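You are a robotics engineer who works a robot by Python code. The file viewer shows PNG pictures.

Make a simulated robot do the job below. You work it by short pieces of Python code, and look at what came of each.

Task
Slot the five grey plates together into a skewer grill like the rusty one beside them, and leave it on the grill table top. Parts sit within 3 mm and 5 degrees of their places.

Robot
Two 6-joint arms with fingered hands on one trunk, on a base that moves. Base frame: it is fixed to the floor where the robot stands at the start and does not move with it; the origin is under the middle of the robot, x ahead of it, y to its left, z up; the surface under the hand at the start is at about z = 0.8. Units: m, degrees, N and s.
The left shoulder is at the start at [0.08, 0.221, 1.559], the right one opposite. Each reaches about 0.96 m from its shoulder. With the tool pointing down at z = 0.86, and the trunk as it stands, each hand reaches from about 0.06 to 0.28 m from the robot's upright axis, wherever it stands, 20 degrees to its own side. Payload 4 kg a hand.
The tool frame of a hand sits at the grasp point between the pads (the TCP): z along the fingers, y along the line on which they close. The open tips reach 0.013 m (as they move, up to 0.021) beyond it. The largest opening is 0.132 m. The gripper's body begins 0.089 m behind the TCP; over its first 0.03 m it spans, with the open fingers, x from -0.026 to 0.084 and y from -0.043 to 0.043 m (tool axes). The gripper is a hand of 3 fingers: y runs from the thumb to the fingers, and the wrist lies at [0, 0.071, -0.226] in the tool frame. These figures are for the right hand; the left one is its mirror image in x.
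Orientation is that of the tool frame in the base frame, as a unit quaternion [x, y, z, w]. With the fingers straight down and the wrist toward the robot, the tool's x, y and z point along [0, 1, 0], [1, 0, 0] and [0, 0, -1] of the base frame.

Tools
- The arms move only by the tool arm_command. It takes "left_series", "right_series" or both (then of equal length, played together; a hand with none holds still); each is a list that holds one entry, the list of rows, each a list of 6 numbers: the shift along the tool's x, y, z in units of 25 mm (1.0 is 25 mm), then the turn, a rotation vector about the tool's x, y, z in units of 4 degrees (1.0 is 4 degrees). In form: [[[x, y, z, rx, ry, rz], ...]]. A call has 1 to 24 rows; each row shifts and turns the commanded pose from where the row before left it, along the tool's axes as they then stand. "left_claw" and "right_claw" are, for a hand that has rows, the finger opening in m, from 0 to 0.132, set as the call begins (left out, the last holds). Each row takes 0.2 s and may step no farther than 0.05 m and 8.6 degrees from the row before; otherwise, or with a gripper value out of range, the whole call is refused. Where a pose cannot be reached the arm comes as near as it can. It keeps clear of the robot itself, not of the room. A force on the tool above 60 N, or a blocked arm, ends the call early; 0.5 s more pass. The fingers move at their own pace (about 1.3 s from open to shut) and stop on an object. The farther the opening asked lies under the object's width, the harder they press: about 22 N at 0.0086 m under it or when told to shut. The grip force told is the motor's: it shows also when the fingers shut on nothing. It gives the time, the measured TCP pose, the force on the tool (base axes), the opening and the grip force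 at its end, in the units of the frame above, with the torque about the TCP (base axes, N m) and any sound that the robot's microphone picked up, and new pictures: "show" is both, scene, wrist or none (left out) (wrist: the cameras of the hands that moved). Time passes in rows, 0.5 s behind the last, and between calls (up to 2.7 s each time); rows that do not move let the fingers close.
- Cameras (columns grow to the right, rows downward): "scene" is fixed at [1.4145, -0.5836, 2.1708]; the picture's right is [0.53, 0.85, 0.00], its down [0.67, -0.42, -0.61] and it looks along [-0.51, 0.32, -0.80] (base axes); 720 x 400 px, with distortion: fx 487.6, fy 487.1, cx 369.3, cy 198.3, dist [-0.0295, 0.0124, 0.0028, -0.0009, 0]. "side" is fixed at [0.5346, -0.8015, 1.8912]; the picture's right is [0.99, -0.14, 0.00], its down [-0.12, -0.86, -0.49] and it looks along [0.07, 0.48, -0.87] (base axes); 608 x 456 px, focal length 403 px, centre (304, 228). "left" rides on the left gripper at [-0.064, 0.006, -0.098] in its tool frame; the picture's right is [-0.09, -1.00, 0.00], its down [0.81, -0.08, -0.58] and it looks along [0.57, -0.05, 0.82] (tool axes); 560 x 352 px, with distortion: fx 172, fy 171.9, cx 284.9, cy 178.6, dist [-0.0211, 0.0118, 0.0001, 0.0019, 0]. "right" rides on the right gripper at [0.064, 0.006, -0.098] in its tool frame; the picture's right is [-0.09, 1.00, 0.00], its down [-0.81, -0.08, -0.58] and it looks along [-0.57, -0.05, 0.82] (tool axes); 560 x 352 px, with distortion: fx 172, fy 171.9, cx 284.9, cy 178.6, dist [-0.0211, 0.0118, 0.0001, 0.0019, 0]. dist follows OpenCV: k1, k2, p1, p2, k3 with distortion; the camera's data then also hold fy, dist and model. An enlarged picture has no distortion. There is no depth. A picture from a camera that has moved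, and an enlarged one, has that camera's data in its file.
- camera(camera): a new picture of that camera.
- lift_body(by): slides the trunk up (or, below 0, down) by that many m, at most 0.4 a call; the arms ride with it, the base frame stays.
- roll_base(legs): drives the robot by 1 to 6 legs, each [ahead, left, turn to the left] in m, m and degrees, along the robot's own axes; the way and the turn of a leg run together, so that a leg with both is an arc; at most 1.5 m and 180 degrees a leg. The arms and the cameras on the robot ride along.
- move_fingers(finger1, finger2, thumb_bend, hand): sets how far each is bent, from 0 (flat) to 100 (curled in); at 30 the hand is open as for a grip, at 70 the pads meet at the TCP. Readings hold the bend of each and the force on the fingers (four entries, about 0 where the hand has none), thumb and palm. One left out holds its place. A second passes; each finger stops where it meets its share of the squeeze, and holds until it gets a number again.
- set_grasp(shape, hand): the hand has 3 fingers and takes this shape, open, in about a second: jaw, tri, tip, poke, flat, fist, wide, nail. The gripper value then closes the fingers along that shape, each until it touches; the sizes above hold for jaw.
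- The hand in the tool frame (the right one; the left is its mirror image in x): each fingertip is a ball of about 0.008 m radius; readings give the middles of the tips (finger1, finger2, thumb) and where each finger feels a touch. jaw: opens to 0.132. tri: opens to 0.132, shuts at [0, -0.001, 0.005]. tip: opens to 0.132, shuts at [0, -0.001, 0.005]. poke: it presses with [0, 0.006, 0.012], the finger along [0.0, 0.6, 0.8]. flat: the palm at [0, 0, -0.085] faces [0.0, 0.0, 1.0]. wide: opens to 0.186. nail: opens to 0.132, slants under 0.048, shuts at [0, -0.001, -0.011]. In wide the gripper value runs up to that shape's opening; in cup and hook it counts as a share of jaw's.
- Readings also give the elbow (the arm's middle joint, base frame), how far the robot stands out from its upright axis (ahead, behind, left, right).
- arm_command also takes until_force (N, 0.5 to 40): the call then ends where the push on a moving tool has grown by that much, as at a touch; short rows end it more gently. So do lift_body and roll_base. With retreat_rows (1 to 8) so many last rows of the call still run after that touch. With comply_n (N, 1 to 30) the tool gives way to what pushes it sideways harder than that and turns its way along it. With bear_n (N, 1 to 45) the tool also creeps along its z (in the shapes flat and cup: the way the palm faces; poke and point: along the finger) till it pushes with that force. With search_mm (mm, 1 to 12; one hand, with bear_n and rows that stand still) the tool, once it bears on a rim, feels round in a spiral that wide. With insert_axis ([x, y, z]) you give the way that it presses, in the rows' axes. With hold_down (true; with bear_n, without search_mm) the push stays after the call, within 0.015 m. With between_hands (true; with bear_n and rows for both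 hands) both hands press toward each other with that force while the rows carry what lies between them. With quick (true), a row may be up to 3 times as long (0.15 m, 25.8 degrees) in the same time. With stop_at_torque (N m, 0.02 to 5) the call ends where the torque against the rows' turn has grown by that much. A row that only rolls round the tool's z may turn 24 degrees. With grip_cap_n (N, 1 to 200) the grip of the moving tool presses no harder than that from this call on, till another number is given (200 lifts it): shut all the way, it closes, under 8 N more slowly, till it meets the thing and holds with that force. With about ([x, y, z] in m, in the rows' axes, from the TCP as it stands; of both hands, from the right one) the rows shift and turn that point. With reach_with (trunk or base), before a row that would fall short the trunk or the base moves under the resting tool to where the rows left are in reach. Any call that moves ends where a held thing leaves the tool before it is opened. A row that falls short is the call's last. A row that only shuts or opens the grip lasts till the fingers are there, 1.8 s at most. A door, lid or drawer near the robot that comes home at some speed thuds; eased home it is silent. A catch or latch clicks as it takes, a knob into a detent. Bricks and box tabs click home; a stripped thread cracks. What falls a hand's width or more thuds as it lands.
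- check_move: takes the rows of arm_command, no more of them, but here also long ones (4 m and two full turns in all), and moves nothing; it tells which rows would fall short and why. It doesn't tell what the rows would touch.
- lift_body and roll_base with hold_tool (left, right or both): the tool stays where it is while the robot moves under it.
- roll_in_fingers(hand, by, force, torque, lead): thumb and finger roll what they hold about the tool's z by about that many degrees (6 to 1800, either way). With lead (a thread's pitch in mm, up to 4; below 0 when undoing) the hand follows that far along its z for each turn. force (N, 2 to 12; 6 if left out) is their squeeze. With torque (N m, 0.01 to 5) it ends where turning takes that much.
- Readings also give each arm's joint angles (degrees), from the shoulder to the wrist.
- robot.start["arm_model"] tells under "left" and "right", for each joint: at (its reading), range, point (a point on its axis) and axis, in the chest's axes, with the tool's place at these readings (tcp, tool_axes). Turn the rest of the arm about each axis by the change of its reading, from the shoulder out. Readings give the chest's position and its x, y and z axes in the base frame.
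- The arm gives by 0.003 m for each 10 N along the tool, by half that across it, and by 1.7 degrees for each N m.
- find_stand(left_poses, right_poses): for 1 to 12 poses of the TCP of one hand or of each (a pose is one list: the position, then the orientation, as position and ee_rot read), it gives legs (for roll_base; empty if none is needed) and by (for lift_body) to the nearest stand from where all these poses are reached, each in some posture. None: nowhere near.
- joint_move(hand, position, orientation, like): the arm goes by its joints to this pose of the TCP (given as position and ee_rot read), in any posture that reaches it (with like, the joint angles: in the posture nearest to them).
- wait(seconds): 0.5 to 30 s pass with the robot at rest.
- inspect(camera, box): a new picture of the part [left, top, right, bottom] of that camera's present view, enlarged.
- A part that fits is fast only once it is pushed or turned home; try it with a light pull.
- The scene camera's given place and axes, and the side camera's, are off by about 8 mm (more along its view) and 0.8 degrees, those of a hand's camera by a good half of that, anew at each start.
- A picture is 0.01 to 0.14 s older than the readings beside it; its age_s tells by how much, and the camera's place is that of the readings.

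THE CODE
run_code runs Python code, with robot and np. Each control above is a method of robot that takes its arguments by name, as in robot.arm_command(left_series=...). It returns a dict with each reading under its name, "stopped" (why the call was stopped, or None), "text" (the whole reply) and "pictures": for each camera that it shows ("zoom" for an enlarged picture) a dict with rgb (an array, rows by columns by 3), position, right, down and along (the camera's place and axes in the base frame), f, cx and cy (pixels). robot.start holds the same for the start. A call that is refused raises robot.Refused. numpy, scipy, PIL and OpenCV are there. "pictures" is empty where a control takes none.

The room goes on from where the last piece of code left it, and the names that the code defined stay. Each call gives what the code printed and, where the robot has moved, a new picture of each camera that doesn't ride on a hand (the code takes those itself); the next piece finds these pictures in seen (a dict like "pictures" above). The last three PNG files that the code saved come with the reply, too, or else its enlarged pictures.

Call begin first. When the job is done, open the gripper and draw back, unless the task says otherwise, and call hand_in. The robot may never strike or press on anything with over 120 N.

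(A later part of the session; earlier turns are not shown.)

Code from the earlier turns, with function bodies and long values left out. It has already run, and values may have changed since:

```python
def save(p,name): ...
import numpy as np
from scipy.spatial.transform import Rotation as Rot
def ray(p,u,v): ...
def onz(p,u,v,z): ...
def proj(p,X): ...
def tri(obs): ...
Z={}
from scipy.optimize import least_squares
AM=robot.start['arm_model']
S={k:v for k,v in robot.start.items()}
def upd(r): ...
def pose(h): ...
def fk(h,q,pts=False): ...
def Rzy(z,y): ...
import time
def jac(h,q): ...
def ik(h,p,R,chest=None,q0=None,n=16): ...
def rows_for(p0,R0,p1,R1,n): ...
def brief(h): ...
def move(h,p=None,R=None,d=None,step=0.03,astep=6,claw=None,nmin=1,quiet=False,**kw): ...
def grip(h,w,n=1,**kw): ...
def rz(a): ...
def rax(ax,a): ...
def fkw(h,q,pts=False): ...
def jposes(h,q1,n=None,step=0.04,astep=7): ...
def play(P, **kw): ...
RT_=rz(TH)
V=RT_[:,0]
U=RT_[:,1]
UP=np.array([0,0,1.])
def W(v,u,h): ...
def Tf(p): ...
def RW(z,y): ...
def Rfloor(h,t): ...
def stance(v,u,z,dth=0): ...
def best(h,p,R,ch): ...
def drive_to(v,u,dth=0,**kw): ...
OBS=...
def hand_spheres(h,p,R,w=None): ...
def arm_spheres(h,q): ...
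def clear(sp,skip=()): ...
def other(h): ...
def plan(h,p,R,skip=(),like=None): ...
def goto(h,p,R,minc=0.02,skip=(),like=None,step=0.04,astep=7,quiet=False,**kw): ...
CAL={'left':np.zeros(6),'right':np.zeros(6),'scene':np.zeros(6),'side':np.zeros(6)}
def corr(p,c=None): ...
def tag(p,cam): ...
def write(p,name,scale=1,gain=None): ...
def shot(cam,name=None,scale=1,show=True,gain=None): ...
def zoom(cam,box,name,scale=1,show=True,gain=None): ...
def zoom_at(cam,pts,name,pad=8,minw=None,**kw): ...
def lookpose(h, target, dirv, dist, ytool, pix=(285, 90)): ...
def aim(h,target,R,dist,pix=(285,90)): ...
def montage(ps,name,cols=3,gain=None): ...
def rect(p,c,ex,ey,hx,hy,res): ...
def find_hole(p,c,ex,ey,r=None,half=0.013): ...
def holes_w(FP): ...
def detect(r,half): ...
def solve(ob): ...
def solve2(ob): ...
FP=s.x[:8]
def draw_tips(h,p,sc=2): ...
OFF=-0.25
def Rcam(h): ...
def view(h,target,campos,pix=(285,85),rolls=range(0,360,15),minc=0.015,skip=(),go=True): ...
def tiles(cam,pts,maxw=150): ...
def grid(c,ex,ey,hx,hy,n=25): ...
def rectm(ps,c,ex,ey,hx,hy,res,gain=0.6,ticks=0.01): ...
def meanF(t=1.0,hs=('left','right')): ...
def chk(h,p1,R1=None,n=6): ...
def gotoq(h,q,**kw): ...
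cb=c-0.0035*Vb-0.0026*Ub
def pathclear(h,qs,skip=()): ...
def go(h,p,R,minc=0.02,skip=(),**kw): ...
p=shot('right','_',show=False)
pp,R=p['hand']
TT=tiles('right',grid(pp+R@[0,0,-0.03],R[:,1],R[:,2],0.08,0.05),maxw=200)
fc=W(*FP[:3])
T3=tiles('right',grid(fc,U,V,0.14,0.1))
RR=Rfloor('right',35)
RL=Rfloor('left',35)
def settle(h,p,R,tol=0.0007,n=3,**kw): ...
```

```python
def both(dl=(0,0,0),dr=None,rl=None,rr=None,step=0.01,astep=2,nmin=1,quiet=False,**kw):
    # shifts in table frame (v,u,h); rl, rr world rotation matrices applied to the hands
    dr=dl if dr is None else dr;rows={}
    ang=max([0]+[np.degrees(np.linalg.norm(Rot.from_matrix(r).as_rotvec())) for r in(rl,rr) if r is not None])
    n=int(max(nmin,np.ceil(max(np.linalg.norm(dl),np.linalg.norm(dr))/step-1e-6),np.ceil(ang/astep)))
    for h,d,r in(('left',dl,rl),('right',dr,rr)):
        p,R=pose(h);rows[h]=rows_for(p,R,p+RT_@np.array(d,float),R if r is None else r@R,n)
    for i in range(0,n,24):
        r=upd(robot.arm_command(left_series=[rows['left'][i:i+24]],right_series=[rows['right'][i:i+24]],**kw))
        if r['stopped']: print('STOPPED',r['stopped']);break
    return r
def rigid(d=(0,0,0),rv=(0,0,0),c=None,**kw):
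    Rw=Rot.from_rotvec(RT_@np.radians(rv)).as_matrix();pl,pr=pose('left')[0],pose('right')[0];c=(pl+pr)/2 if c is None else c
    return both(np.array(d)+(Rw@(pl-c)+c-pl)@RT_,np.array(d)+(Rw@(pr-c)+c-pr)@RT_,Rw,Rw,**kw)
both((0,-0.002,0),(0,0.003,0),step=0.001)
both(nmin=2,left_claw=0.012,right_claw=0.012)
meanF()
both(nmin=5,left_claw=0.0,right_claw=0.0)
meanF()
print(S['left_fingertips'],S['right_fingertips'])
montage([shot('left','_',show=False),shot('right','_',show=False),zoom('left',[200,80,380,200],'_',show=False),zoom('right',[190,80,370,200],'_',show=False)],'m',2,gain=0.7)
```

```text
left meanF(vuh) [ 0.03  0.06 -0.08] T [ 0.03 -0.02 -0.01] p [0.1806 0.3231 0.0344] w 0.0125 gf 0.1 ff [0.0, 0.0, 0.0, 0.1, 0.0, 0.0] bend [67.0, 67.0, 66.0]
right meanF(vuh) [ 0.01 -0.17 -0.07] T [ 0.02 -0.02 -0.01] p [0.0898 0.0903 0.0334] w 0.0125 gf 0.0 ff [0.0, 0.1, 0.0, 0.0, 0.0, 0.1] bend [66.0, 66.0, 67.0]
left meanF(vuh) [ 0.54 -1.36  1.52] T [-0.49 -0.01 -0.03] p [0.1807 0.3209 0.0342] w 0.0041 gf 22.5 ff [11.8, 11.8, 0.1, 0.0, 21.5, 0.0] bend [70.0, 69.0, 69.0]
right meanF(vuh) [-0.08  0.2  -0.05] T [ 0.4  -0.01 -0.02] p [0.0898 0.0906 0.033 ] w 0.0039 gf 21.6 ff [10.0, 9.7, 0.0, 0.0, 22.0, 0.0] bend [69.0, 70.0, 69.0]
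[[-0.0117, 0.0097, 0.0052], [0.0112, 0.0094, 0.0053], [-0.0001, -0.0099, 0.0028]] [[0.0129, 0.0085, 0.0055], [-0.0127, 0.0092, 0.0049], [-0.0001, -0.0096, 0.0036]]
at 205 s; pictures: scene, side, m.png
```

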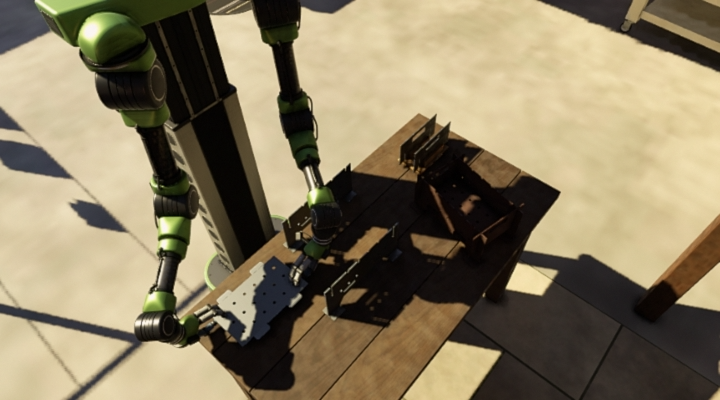

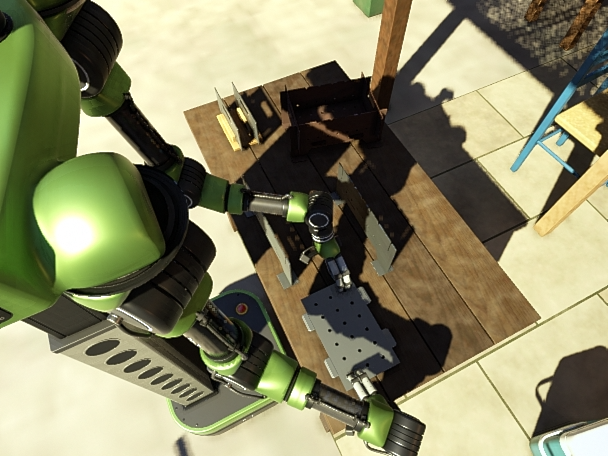

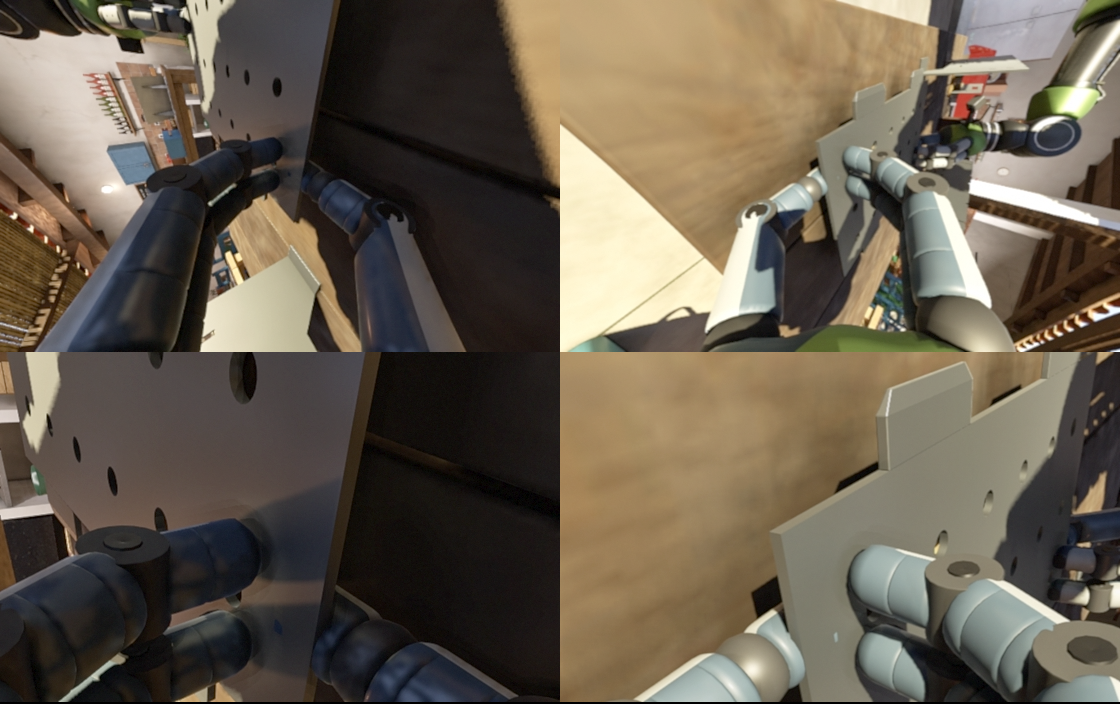

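```python
both((0,0,0.008),step=0.002);meanF()
both((0,0,0.018),step=0.003);meanF(3)
montage([shot('left','_',show=False),shot('right','_',show=False),zoom('left',[200,80,380,200],'_',show=False),zoom('right',[190,80,370,200],'_',show=False)],'m',2,gain=0.7)
```

```text
left meanF(vuh) [ 0.25  1.27 -4.75] T [-0.37 -0.01 -0.01] p [0.182  0.3205 0.0432] w 0.0037 gf 21.5 ff [9.1, 9.7, 0.0, 0.1, 23.7, 0.1] bend [70.0, 70.0, 68.0]
right meanF(vuh) [-0.47 -1.4  -4.81] T [ 0.4  -0.02 -0.04] p [0.0922 0.09   0.0413] w 0.004 gf 22.2 ff [9.2, 10.6, 0.1, 0.0, 24.6, 0.0] bend [70.0, 70.0, 69.0]
left meanF(vuh) [ 0.09  0.58 -4.81] T [-0.45 -0.03  0.  ] p [0.1813 0.3218 0.061 ] w 0.0035 gf 21.7 ff [9.4, 10.9, 0.1, 0.0, 25.1, 0.1] bend [70.0, 70.0, 69.0]
right meanF(vuh) [ 0.04 -0.5  -5.  ] T [0.44 0.   0.  ] p [0.0917 0.0921 0.0602] w 0.0037 gf 22.2 ff [10.4, 10.0, 0.0, 0.1, 25.5, 0.1] bend [70.0, 70.0, 69.0]
at 212 s; pictures: scene, side, m.png
```

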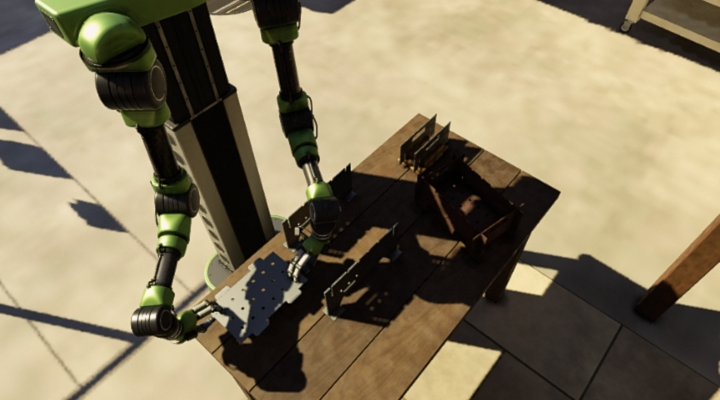

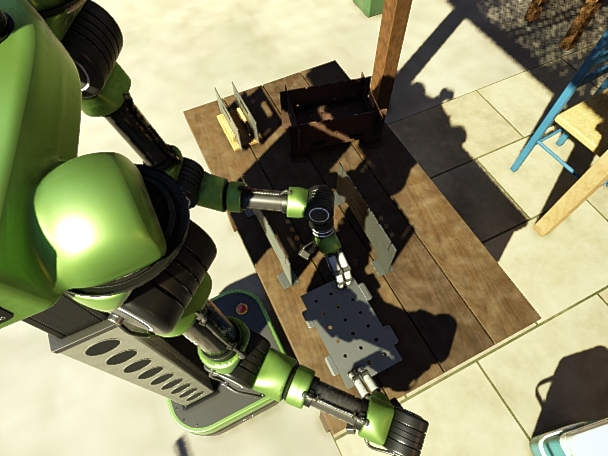

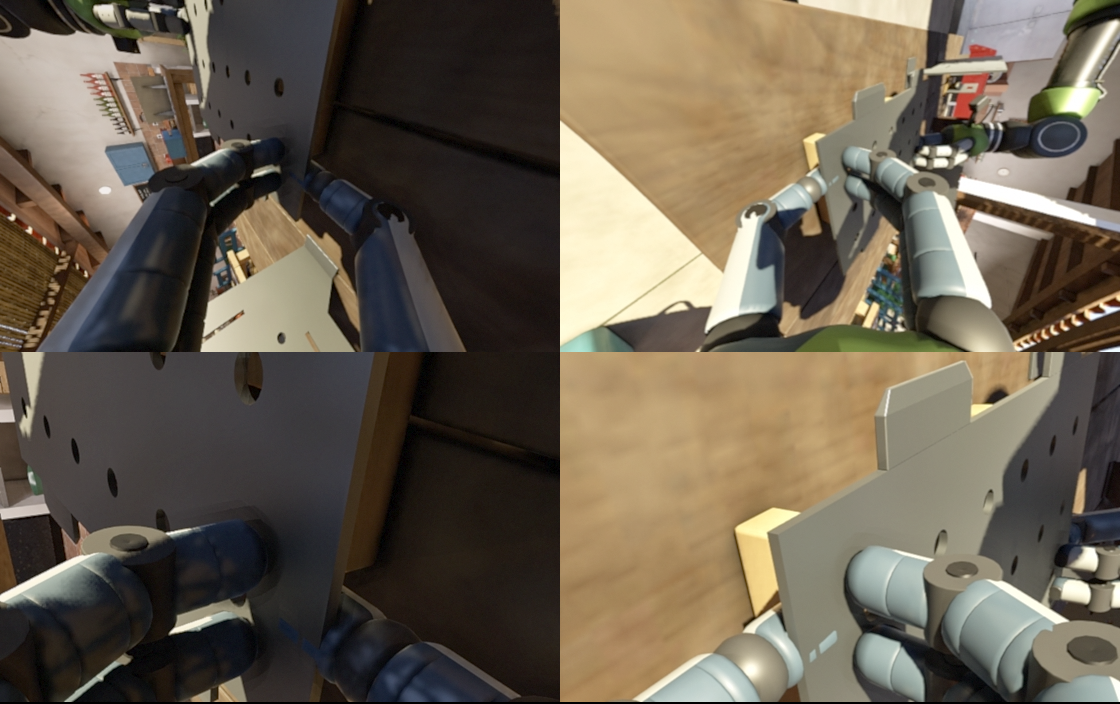

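```python
del OBS['floor'];OBS['battens']=([0.1365,0.2065,0.015],[0.07,0.08,0.015],0)
both((0.0,0,0.015),step=0.005)
both((0.067,0,0.0),step=0.008);meanF()
both((0,0.13,0.0),step=0.01);meanF()
both((0,0.13,0.0),step=0.01);meanF()
print([clear(arm_spheres(h,np.array(S[h+'_joint angles']))) for h in('left','right')])
montage([shot('left','_',show=False),shot('right','_',show=False)],'m',2,gain=0.7)
```

```text
left meanF(vuh) [-0.52  0.64 -4.73] T [-0.47 -0.04 -0.13] p [0.2486 0.3215 0.0761] w 0.0033 gf 22.2 ff [10.1, 10.0, 0.0, 0.0, 25.0, 0.0] bend [70.0, 70.0, 69.0]
right meanF(vuh) [ 0.45 -0.73 -4.92] T [ 0.46  0.03 -0.06] p [0.1571 0.0922 0.0748] w 0.004 gf 21.5 ff [9.8, 10.5, 0.0, 0.0, 25.1, 0.1] bend [70.0, 70.0, 69.0]
left meanF(vuh) [ 0.73  2.04 -4.37] T [-0.51 -0.02 -0.08] p [0.2467 0.4525 0.0755] w 0.0034 gf 22.5 ff [11.0, 10.6, 0.0, 0.0, 26.3, 0.1] bend [70.0, 70.0, 69.0]
right meanF(vuh) [-0.6  -1.93 -5.26] T [ 0.38  0.05 -0.03] p [0.1564 0.2234 0.0755] w 0.0039 gf 22.3 ff [9.1, 8.7, 0.1, 0.0, 23.2, 0.0] bend [70.0, 70.0, 69.0]
left meanF(vuh) [ 0.36  0.23 -4.08] T [-0.63  0.01  0.01] p [0.2469 0.5821 0.0755] w 0.0037 gf 22.0 ff [11.6, 12.4, 0.0, 0.1, 28.3, 0.0] bend [70.0, 70.0, 68.0]
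right meanF(vuh) [-0.27 -0.26 -5.3 ] T [0.44 0.02 0.01] p [0.1584 0.352  0.0756] w 0.0041 gf 21.8 ff [10.1, 8.9, 0.0, 0.0, 24.7, 0.0] bend [70.0, 71.0, 69.0]
[(0.039, 'table', 5), (0.014, 'battens', 5)]
at 226 s; pictures: scene, side, m.png
```

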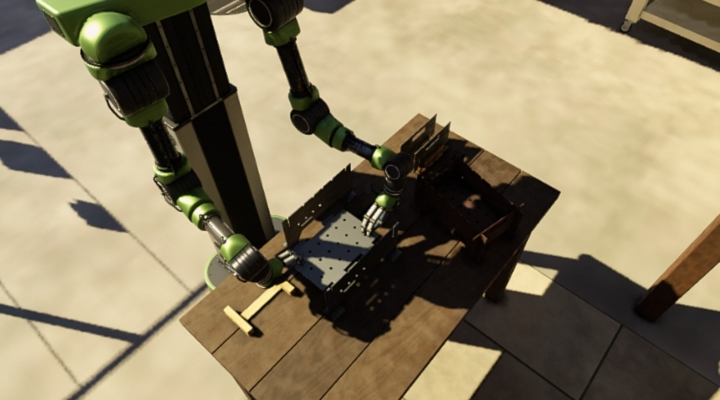

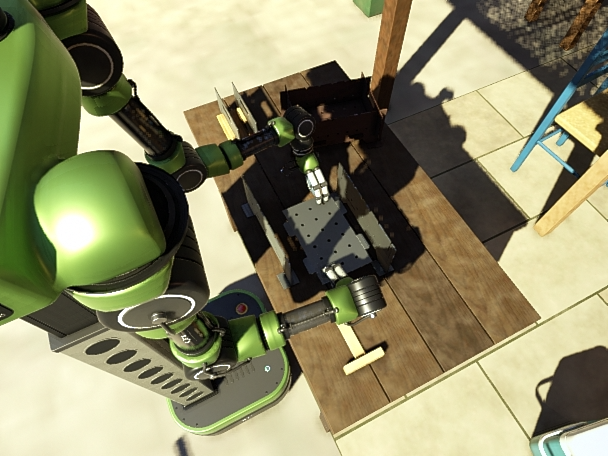

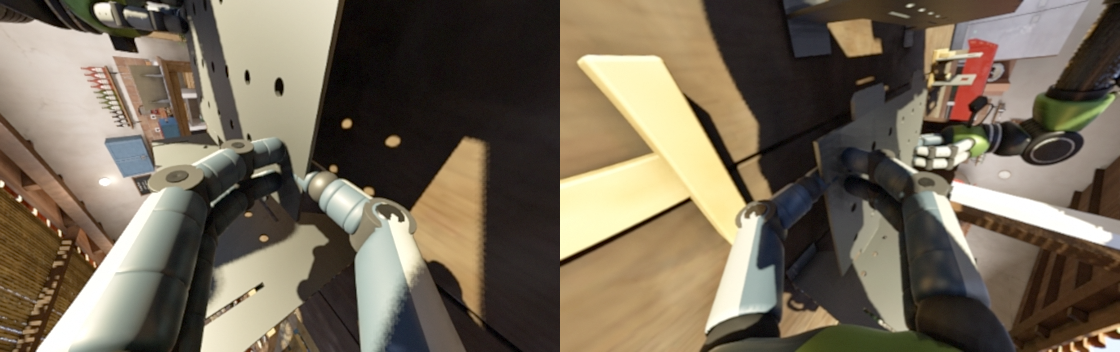

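```python
rigid((0.004,0,-0.0145),(0,0,-1.05),step=0.004);meanF()
tabsW=[W(0.31,0.4664+du,0.058) for du in(-0.1,0.1)]+[W(0.325,0.4664+du,0.09) for du in(-0.16,0.16)]
a=zoom_at('side',tabsW,'_',show=False,pad=4);b=zoom_at('scene',tabsW,'_',show=False,pad=4)
l=zoom('left',[150,120,350,290],'_',show=False);r_=zoom('right',[230,130,430,330],'_',show=False)
montage([a,b,l,r_],'m',2,gain=0.55)
```

```text
left meanF(vuh) [ 0.85  1.15 -4.65] T [-0.6  -0.03  0.04] p [0.2523 0.5818 0.0626] w 0.0036 gf 22.4 ff [11.0, 12.9, 0.1, 0.1, 28.9, 0.0] bend [70.0, 70.0, 68.0]
right meanF(vuh) [-1.02 -1.16 -5.09] T [0.54 0.02 0.05] p [0.1607 0.3524 0.0621] w 0.0041 gf 22.3 ff [11.8, 9.9, 0.0, 0.1, 27.0, 0.1] bend [70.0, 70.0, 69.0]
at 228 s; pictures: scene, side, m.png
```

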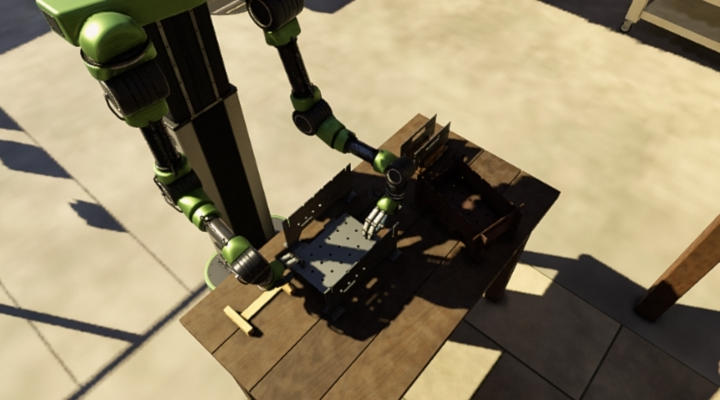

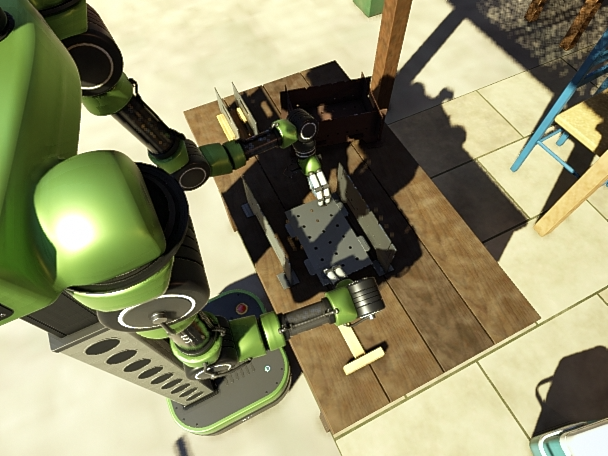

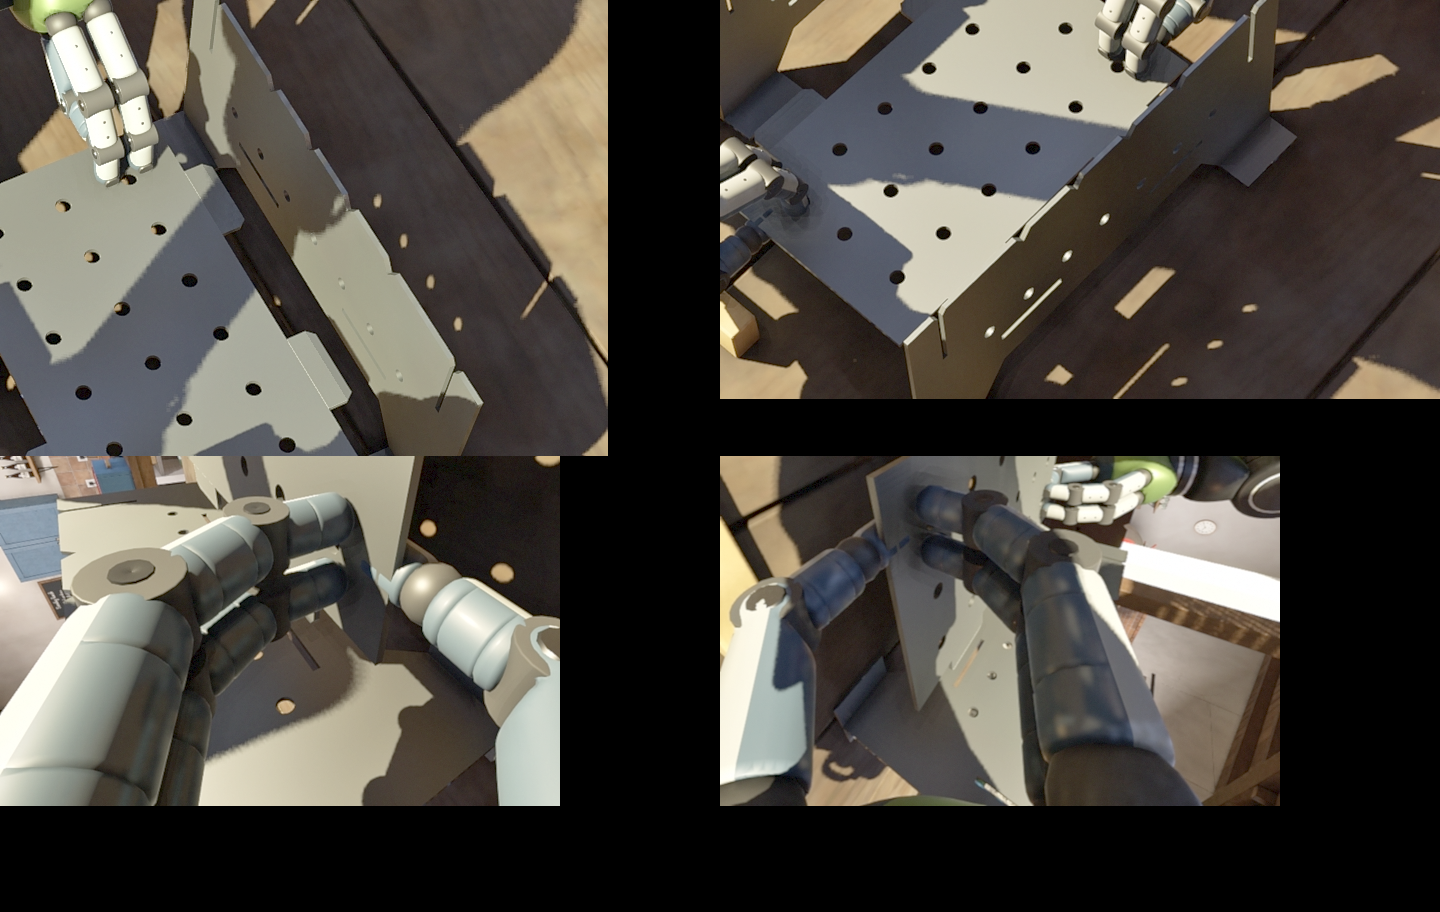

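```python
hw,_=holes_w(FP);hw=hw-0.0015*UP
Vb2=rz(8.45)@V;Ub2=rz(8.45)@U;cb0=cb.copy();cb0[2]=0.802
A0=W(0.470,0.524,0.004);HL=0.1615;HT=0.149
obs={'side':[('f1',180,125,hw[5]),('f1',285,75,hw[17]),('f1',423,317,hw[12]),('f1',311,377,hw[0]),('s3',386,314,A0-HL*U+HT*UP),('s3',160,18,A0+HL*U+HT*UP),('s4',139,300,cb0-HL*Vb2+HT*UP),('s4',514,46,cb0+HL*Vb2+HT*UP),('s4',123,416,cb0-HL*Vb2-0.025*Ub2+0.002*UP),('s4',462,174,cb0+HL*Vb2-0.025*Ub2+0.002*UP),('s3',312,422,A0-HL*U-0.025*V+0.002*UP)],
'scene':[('f2',412,66,hw[5]),('f2',487,129,hw[17]),('f2',298,309,hw[12]),('f2',222,237,hw[0]),('s2',204,290,A0-HL*U+HT*UP),('s2',459,5,A0+HL*U+HT*UP),('s1',150,42,cb0-HL*Vb2+HT*UP),('s1',549,285,cb0+HL*Vb2+HT*UP),('s1',152,155,cb0-HL*Vb2-0.025*Ub2+0.002*UP),('s1',523,391,cb0+HL*Vb2-0.025*Ub2+0.002*UP),('s2',176,354,A0-HL*U-0.025*V+0.002*UP)]}
for cam,ob_ in obs.items():
    pp={n:tag(Z[n],cam) for n in set(o[0] for o in ob_)}
    def f(x): return np.r_[np.concatenate([(proj(corr(pp[n],x),X)[0]-[u,v])/pp[n]['f']*1300 for n,u,v,X in ob_]),x[:3]/0.008,x[3:]/0.012]
    s=least_squares(f,np.zeros(6),x_scale=0.01);CAL[cam]=s.x;print(cam,s.x,np.round(s.fun[:-6],1))
open('/workdir/runs/start0/fit.py','w').write('''
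import numpy as np, cv2
from scipy.spatial.transform import Rotation as Rot
def circ(c,r,n=20): return [(c[0]+r*np.cos(a),c[1]+r*np.sin(a)) for a in -np.arange(n)*2*np.pi/n]
def rectp(x0,x1,y0,y1): return [(x0,y0),(x0,y1),(x1,y1),(x1,y0)]
def outline(kind,D):
    # outer CCW, holes CW
    if kind=='side':
        L,H,ts,tw,td,ch=D['L'],D['H'],D['ts'],D['tw']/2,D['td'],0.003
        o=[(-L,0.003),(-L+.05,0.003),(-D['ax'],D['ah']),(D['ax'],D['ah']),(L-.05,0.003),(L,0.003),(L,H)]
        def slot(s): return [(s+tw+ch,H),(s+tw,H-.004),(s+tw,H-td),(s-tw,H-td),(s-tw,H-.004),(s-tw-ch,H)]
        o+=slot(ts)
        for k in(1.5,.5,-.5,-1.5): x=k*D['np'];o+=[(x+.006,H),(x,H-.008),(x-.006,H)]
        o+=slot(-ts)+[(-L,H)]
        return [o]+[rectp(s*D['sc']-D['sl']/2,s*D['sc']+D['sl']/2,D['sh']-D['sw']/2,D['sh']+D['sw']/2) for s in(-1,1)]+[circ((k*D['hp'],D['hh']),D['hr']) for k in range(-3,4)]
    if kind=='floor':
        L,W,c,w,t,tp,cw=D['fL'],D['fW'],D['sc'],D['tbw']/2,D['tbl'],D['tp'],D['cw']
        def tab(x): return [(x-w,-W),(x-w,-W-t+tp),(x-w+cw,-W-t),(x+w-cw,-W-t),(x+w,-W-t+tp),(x+w,-W)]
        h=[(-L,-W)]+tab(-c)+tab(c)+[(L,-W)]
        return [h+[(-x,-y) for x,y in h]]+[circ(((i-2.5)*D['pu'],j*D['pv']),D['fr']) for i in range(6) for j in(-1,0,1)]
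    if kind=='end':
        L,H,s,tw,td,ch=D['eL'],D['eH'],D['es'],D['ew']/2,D['ed'],D['ec']
        def slot(s): return [(s-tw-ch,-H),(s-tw,-H+D['ech']),(s-tw,-H+td),(s+tw,-H+td),(s+tw,-H+D['ech']),(s+tw+ch,-H)]
        return [[(-L,-H)]+slot(-s)+slot(s)+[(L,-H),(L,0),(-L,0)],rectp(-D['ehl'],D['ehl'],-D['eh1'],-D['eh0'])]
def samples(kind,D,D0,ds=0.004):
    P=[];T=[];Hf=[]
    for poly,poly0 in zip(outline(kind,D),outline(kind,D0)):
        poly=np.array(poly);poly0=np.array(poly0);nx=np.roll(poly,-1,0);ln=np.linalg.norm(np.roll(poly0,-1,0)-poly0,axis=1)
        for a,b,l in zip(poly,nx,ln):
            n=max(1,int(l/ds));t=(np.arange(n)+.5)/n
            P.append(a+(b-a)*t[:,None]);T.append(np.tile((b-a)/np.linalg.norm(b-a),(n,1)))
    P=np.vstack(P);T=np.vstack(T);h=np.full(len(P),D['t']/2)
    if kind=='floor': h=h-(D['t']-D['tt'])/2*np.clip((np.abs(P[:,1])-(D['fW']+D['tbl']-D['tp']))/D['tp'],0,1)
    return np.vstack([np.c_[P,h],np.c_[P,-h]]),np.vstack([np.c_[T,0*h]]*2)
_M={}
def mask(kind,D):
    key=(kind,tuple(np.round(list(D.values()),5)))
    if key not in _M:
        M=np.zeros((1800,1800),np.uint8)
        for i,p in enumerate(outline(kind,D)): cv2.fillPoly(M,[np.round(np.array(p)/0.0002+900).astype(np.int32)],0 if i else 1)
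        _M[key]=M
    return _M[key]
def hits(kind,D,R,t,cam,X,zs,eps=0.0008):
    M=mask(kind,D);c=(cam-t)@R;Y=(X-t)@R;out=np.zeros(len(X),bool);d=Y-c;n=np.linalg.norm(d,axis=1)
    for z in zs:
        s=(z-c[2])/np.where(np.abs(d[:,2])<1e-9,1e-9,d[:,2]);q=np.round((c[:2]+d[:,:2]*s[:,None])/0.0002+900).clip(0,1799).astype(int)
        out|=(s>0)&((1-s)*n>eps)&(M[q[:,1],q[:,0]]>0)
    return out
def capsule_hit(cam,X,caps):
    out=np.zeros(len(X),bool);d=X-cam;n=np.linalg.norm(d,axis=1);d=d/n[:,None]
    for c in caps:
        if np.linalg.norm(c[:3]-cam)<c[3]+.002: continue
        s=np.clip(d@(c[:3]-cam),0,n);out|=np.linalg.norm(cam+d*s[:,None]-c[:3],axis=1)<c[3]
    return out
''')
exec(open('/workdir/runs/start0/fit.py').read())
D=dict(t=0.003,L=0.1615,H=0.149,ts=0.136,tw=0.0045,td=0.053,ax=0.091,ah=0.0275,np=0.045,sc=0.0655,sl=0.0517,sh=0.0545,sw=0.0042,hp=0.03355,hh=0.0757,hr=0.004,
       fL=0.1326,fW=0.0786,tbw=0.0502,tbl=0.0177,tp=0.005,cw=0.003,tt=0.001,pu=0.0404,pv=0.0456,fr=0.0046,
       eL=0.11,eH=0.095,es=0.08,ew=0.0045,ed=0.045,ec=0.003,ech=0.004,ehl=0.045,eh0=0.015,eh1=0.037)
BASE={'side':np.array([[0,1,0],[0,0,1],[1,0,0]],float).T,'floor':np.array([[0,1,0],[-1,0,0],[0,0,1]],float).T,'end':np.array([[1,0,0],[0,0,1],[0,-1,0]],float).T}
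def ppose(kind,x): return RT_@rz(x[5])@Rot.from_rotvec(np.radians([x[3],x[4],0])).as_matrix()@BASE[kind],W(*x[:3])
def occl_spheres():
    L=[]
    for h in('left','right'):
        p,R=pose(h);tp=np.array(S[h+'_fingertips']);w=S[h+'_grip_width']
        for t,sg in zip(tp,(1,1,-1)):
            k=np.array([t[0],sg*(0.047+w*0.12),-0.04]);b=np.array([t[0],sg*0.03,-0.09])
            for a in np.linspace(0,1,8): L+=[np.r_[p+R@(t+(k-t)*a),0.0095+0.003*a],np.r_[p+R@(k+(b-k)*a),0.0135]]
        s=hand_spheres(h,p,R)[6:];L+=list(s[[0,1,2,4,5]]);L.append(np.r_[s[3,:3],0.016])
        _,_,P=fkw(h,np.array(S[h+'_joint angles']),True)
        for a in np.linspace(0,1,12): L+=[np.r_[P[3]+(P[5]-P[3])*a,0.062],np.r_[P[1]+(P[3]-P[1])*a,0.075]]
    return np.array(L)
def visible(p,name,parts,D,caps):
    kind,x=parts[name];R,t=ppose(kind,x);P,T=samples(kind,D,D);X=P@R.T+t;c=p['position']
    cl=(c-t)@R;front=np.sign(P[:,2])==np.sign(cl[2]);wall=np.einsum('ij,ij->i',np.c_[T[:,1],-T[:,0],0*T[:,0]],cl-P)>0
    ok=(front|wall)&((X-c)@p['along']>0.02);uv=proj(p,X);H,Wd=p['rgb'].shape[:2]
    ok&=(uv[:,0]>6)&(uv[:,0]<Wd-7)&(uv[:,1]>6)&(uv[:,1]<H-7)
    i=np.where(ok)[0]
    for n2,(k2,x2) in parts.items():
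        R2,t2=ppose(k2,x2);o=hits(k2,D,R2,t2,c,X[i],[-D['t']/2,D['t']/2] if n2!=name else [np.sign(cl[2])*D['t']/2])
        if n2==name: o&=~front[i]
        i=i[~o]
    i=i[~capsule_hit(c,X[i],caps)]
    return i,X,T@R.T,front,wall
def overlay(p,parts,caps,gain=0.55,sc=1,nu=None):
    p=corr(p,CAL[p['cam']]+(0 if nu is None else nu[p['cam']]))
    im=(255*(np.asarray(p['rgb'])/255.)**gain).astype(np.uint8);im=cv2.resize(im,None,fx=sc,fy=sc,interpolation=cv2.INTER_CUBIC)
    for n in parts:
        i,X,T,fr,_=visible(p,n,parts,D,caps)
        for a,b,f in zip(proj(p,X[i]-T[i]*0.0007),proj(p,X[i]+T[i]*0.0007),fr[i]):
            cv2.line(im,tuple(int(16*((k+OFF+.5)*sc-.5)) for k in a),tuple(int(16*((k+OFF+.5)*sc-.5)) for k in b),(255,0,0) if f else (0,255,0),1,cv2.LINE_AA,4)
    return im
parts={'B':('side',np.array([0.3256,0.4664,0.004,0,0,-0.97])),'F':('floor',np.array([0.2065,0.467,0.0595,0,0,-1.0]))}
caps=occl_spheres()
montage([overlay(p,parts,caps) for p in(a,b,l,r_)],'m',2)
```

```text
side [ 0.0009  0.0061 -0.0042  0.0132 -0.0127  0.0062] [-0.8 -2.8  0.9 -3.2  2.4 -0.7  0.6 -0.9 -1.   0.9 -2.9 -2.3 -0.7  3.4  0.2 -0.1 -0.1  1.7  1.6  1.8 -0.7  2.1]
scene [-0.0158  0.0003 -0.0151  0.01    0.0054 -0.0076] [ 1.6 -0.2  3.   0.4  1.1  1.6  0.1  1.1 -1.2 -0.4  1.2 -0.8 -2.  -1.3  1.6  1.4 -2.6 -0.2 -1.   0.4 -1.8 -2.2]
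at 228 s; pictures: m.png
```

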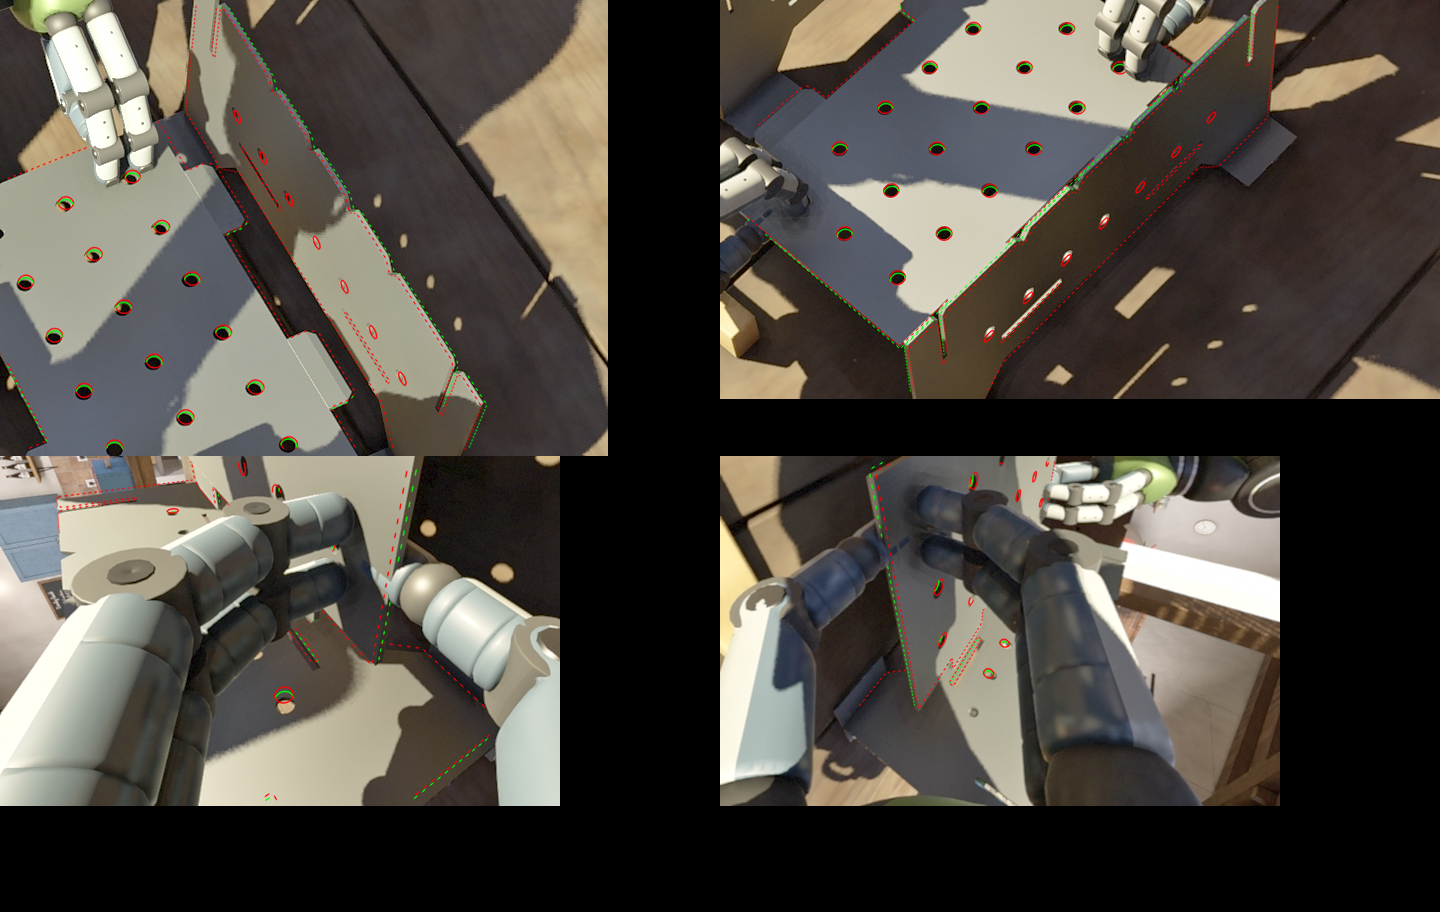

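```python
from scipy.ndimage import map_coordinates,gaussian_filter
def occl_spheres():
    L=[]
    for h in('left','right'):
        p,R=pose(h);tp=np.array(S[h+'_fingertips']);w=S[h+'_grip_width']
        for t,sg in zip(tp,(1,1,-1)):
            k=np.array([t[0],sg*(0.045+w*0.12),-0.042]);b=np.array([t[0],sg*0.033,-0.09])
            for a in np.linspace(0,1,10): L+=[np.r_[p+R@(t+(k-t)*a),0.009+0.003*a],np.r_[p+R@(k+(b-k)*a),0.012]]
        for y in(-0.025,0,0.025): L.append(np.r_[p+R@[0,y,-0.11],0.024])
        s=hand_spheres(h,p,R);L+=[np.r_[s[8,:3],0.033],s[10],s[11]];L.append(np.r_[s[9,:3],0.018])
        _,_,P=fkw(h,np.array(S[h+'_joint angles']),True)
        for a in np.linspace(0,1,12): L+=[np.r_[P[3]+(P[5]-P[3])*a,0.058],np.r_[P[1]+(P[3]-P[1])*a,0.072]]
    return np.array(L)
def capture(parts,cams=('left','right','side','scene'),maxw={'left':140,'right':140,'side':110,'scene':125},only=None):
    caps=occl_spheres();out=[]
    for cam in cams:
        p=shot(cam,'_',show=False);X=[]
        for n in (only or parts):
            i,Xn,*_=visible(p,n,parts,D,caps);X+=list(Xn[i])
        if X: out+=tiles(cam,X,maxw[cam])[1:]
    return out,caps
def logim(p):
    if 'lg' not in p: p['lg']=gaussian_filter(np.log(np.asarray(p['rgb']).astype(np.float32)+14),(0.8,0.8,0))
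    return p['lg']
def match(p,parts,D,caps,rng,names=None):
    out=[];lg=logim(p)
    for n in (names or parts):
        i,X,T,front,wall=visible(p,n,parts,D,caps)
        if len(i)==0: continue
        N=len(X)//2;uv=proj(p,X[i]);tg=proj(p,X[i]+T[i]*0.001)-uv;tl=np.linalg.norm(tg,axis=1);tg/=tl[:,None];nr=np.c_[-tg[:,1],tg[:,0]]
        mmpx=((X[i]-p['position'])@p['along'])/p['f']*1000
        sep=np.abs(((proj(p,X[(i+N)%(2*N)])-uv)*nr).sum(1));two=wall[i]
        Rr=np.clip(rng/mmpx,1.6,14);ks=np.arange(-16,16.01,0.5)
        ts=np.linspace(-1,1,5)[None,:]*np.clip(tl,0.7,4)[:,None]
        Q=uv[:,None,None,:]+OFF+ks[None,:,None,None]*nr[:,None,None,:]+ts[:,None,:,None]*tg[:,None,None,:]
        pr=np.stack([map_coordinates(lg[...,c],[Q[...,1],Q[...,0]],order=1,mode='nearest').mean(2) for c in range(3)],-1)
        g=np.linalg.norm(pr[:,2:]-pr[:,:-2],axis=2)/1.732;kk=ks[1:-1]
        pk=np.zeros_like(g,bool);pk[:,1:-1]=(g[:,1:-1]>g[:,:-2])&(g[:,1:-1]>=g[:,2:])
        sc=np.where(pk&(g>0.022)&(np.abs(kk)[None]<=Rr[:,None]),np.sqrt(g)*np.exp(-0.5*(kk[None]/(0.55*Rr[:,None]))**2),0)
        j=sc.argmax(1);a=np.arange(len(i));ok=(sc[a,j]>0)&~(two&(sep<3.0));j=j.clip(1,len(kk)-2)
        den=g[a,j-1]-2*g[a,j]+g[a,j+1];off=kk[j]+0.25*(g[a,j-1]-g[a,j+1])/np.where(den<0,den,-1)
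        w=np.minimum(1,g[a,j]/0.06)/np.maximum(0.12,0.6*mmpx)*np.where(two,0.7,1)
        if ok.any(): out.append((n,i[ok],(uv+nr*off[:,None])[ok],nr[ok],(w*mmpx)[ok]))
    return out
NUS={'left':np.r_[[.0008]*3,[.003]*3],'right':np.r_[[.0008]*3,[.003]*3],'side':np.r_[[.003]*3,[.003]*3],'scene':np.r_[[.003]*3,[.003]*3]}
def fit(ps,caps,parts,sig,rngs=(3,2,1.2,0.8,0.6),dims=(),nu=None,verbose=True,dsig=0.001):
    global D
    parts={k:(v[0],np.array(v[1],float)) for k,v in parts.items()};names=[n for n in parts if n in sig];x0={n:parts[n][1].copy() for n in names}
    cams=sorted(set(p['cam'] for p in ps));nu={c:(np.zeros(6) if nu is None or c not in nu else nu[c].copy()) for c in cams};D0=dict(D);Dc=dict(D)
    for rng in rngs:
        M=[(p,match(corr(p,CAL[p['cam']]+nu[p['cam']])|{'lg':logim(p)},parts,Dc,caps,rng,names)) for p in ps];Dm=dict(Dc)
        def unpack(x):
            k=6*len(names);return {n:x[6*i:6*i+6] for i,n in enumerate(names)},{c:x[k+6*i:k+6*i+6] for i,c in enumerate(cams)},Dm|dict(zip(dims,x[k+6*len(cams):]))
        cache={}
        def f(x,split=False):
            xs,ns,Dx=unpack(x);XX={}
            for n in names:
                key=(parts[n][0],tuple(Dx.values()))
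                if key not in cache: cache[key]=samples(parts[n][0],Dx,Dm)[0]
                R,t=ppose(parts[n][0],xs[n]);XX[n]=cache[key]@R.T+t
            o=[];lab=[]
            for p,ms in M:
                if not ms: continue
                q=corr(p,CAL[p['cam']]+ns[p['cam']])
                for n,i,uv,nr,w in ms:
                    e=((proj(q,XX[n][i])-uv)*nr).sum(1)*w;o.append(np.sign(e)*np.sqrt(2.25*np.log1p(e*e/2.25))*0.5);lab.append((p['cam'],n,e))
            if split: return lab
            return np.concatenate(o+[(xs[n]-x0[n])/sig[n] for n in names]+[ns[c]/NUS[c] for c in cams]+[[(Dx[d]-D0[d])/dsig for d in dims]])
        x=np.r_[np.concatenate([parts[n][1] for n in names]),np.concatenate([nu[c] for c in cams]),[Dc[d] for d in dims]]
        xsc=np.r_[np.tile([.001]*3+[.3]*3,len(names)),[.001]*(6*len(cams)+len(dims))]
        s=least_squares(lambda y:f(x+y*xsc),np.zeros(len(x)),diff_step=None,max_nfev=12,jac=lambda y:np.stack([(f(x+(y+1e-3*e)*xsc)-f0)/1e-3 for f0 in[f(x+y*xsc)] for e in np.eye(len(x))],1))
        x=x+s.x*xsc;xs,nu,Dc=unpack(x)
        for n in names: parts[n]=(parts[n][0],xs[n])
    if verbose:
        lab=f(x,True);st={}
        for c,n,e in lab: st.setdefault((c,n),[]).extend(e)
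        print({k:(len(v),round(float(np.median(np.abs(v))),2)) for k,v in st.items()})
        for n in names: print(n,parts[n][1])
        if verbose>1: print({c:np.round(v*1000,1) for c,v in nu.items()},{d:round(float(Dc[d]),5) for d in dims})
    return parts,nu,Dc
SIDE_SIG=np.array([.005,.005,.001,.05,.15,1]);FREE=np.array([.005,.005,.005,2,2,2])
t=time.time();PS,caps=capture(parts);print(len(PS),time.time()-t)
pt,nu,Dn=fit(PS,caps,parts,{'B':SIDE_SIG,'F':FREE},rngs=(4,3,2,1.5),verbose=2);print(time.time()-t)
pt,nu,Dn=fit(PS,caps,pt,{'B':SIDE_SIG,'F':FREE},rngs=(1.5,1,0.7,0.6),nu=nu,dims=('L','H','ts','td','ah','ax','np','sc','sl','sw','hp','hh','hr','fL','fW','tbw','tbl','pv','fr'),verbose=2);print(time.time()-t)
D=Dn
montage([overlay(p,pt,caps,nu=nu) for p in PS],'m',4)
```

```text
21 16.143803358078003
{('left', 'F'): (614, 0.59), ('left', 'B'): (297, 0.86), ('right', 'F'): (561, 0.4), ('right', 'B'): (139, 0.65), ('side', 'B'): (770, 0.37), ('side', 'F'): (337, 0.35), ('scene', 'B'): (634, 0.45), ('scene', 'F'): (296, 0.59)}
B [ 0.3272  0.4679  0.0059  0.104  -0.1083 -1.1466]
F [ 0.2071  0.4665  0.0588  0.0705 -0.3218 -0.7623]
{'left': array([-0.7, -0.5,  1. , -1.4, -4.7,  2.7]), 'right': array([-0.8, -1.4,  1.3, -2.3,  2.4,  0.2]), 'scene': array([11.8,  0.3, -7.2,  0. , -6.6,  2.5]), 'side': array([-3. , -4.7, -4.1, -3.2,  4. ,  1.5])} {}
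29.835958242416382
{('left', 'F'): (603, 0.33), ('left', 'B'): (343, 0.42), ('right', 'F'): (541, 0.28), ('right', 'B'): (131, 0.59), ('side', 'B'): (760, 0.27), ('side', 'F'): (338, 0.28), ('scene', 'B'): (623, 0.48), ('scene', 'F'): (294, 0.39)}
B [ 0.3267  0.4683  0.0066  0.1482 -0.1435 -1.145 ]
F [ 0.2068  0.4667  0.0596  0.1621 -0.3332 -0.7282]
{'left': array([-1.5, -0.6,  0.8, -1. , -3.2,  2.7]), 'right': array([-0.4, -1.4,  1.7, -1.8,  4.4,  1. ]), 'scene': array([ 9.3,  0.3, -6. ,  0.4, -5.2,  1.3]), 'side': array([-2.7, -3.1, -2.6, -1.7,  3.4,  1.4])} {'L': 0.16138, 'H': 0.1484, 'ts': 0.13587, 'td': 0.05299, 'ah': 0.02685, 'ax': 0.09055, 'np': 0.04548, 'sc': 0.06551, 'sl': 0.05182, 'sw': 0.00423, 'hp': 0.03366, 'hh': 0.07557, 'hr': 0.00399, 'fL': 0.1323, 'fW': 0.07817, 'tbw': 0.05048, 'tbl': 0.01757, 'pv': 0.04532, 'fr': 0.0048}
62.08199739456177
at 228 s; pictures: none, as the robot has not moved
```

```python
print([(i,p['cam']) for i,p in enumerate(PS)])
montage([overlay(p,pt,caps,nu=nu) for p in PS if p['cam']=='left'],'m1',3)
montage([overlay(p,pt,caps,nu=nu) for p in PS if p['cam']=='right'],'m2',3)
montage([overlay(p,pt,caps,nu=nu) for p in PS if p['cam'] in('side','scene')],'m3',2)
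```

```text
[(0, 'left'), (1, 'left'), (2, 'left'), (3, 'left'), (4, 'left'), (5, 'left'), (6, 'left'), (7, 'left'), (8, 'left'), (9, 'left'), (10, 'left'), (11, 'right'), (12, 'right'), (13, 'right'), (14, 'right'), (15, 'right'), (16, 'side'), (17, 'side'), (18, 'side'), (19, 'scene'), (20, 'scene')]
at 228 s; pictures: m1.png, m2.png, m3.png
```

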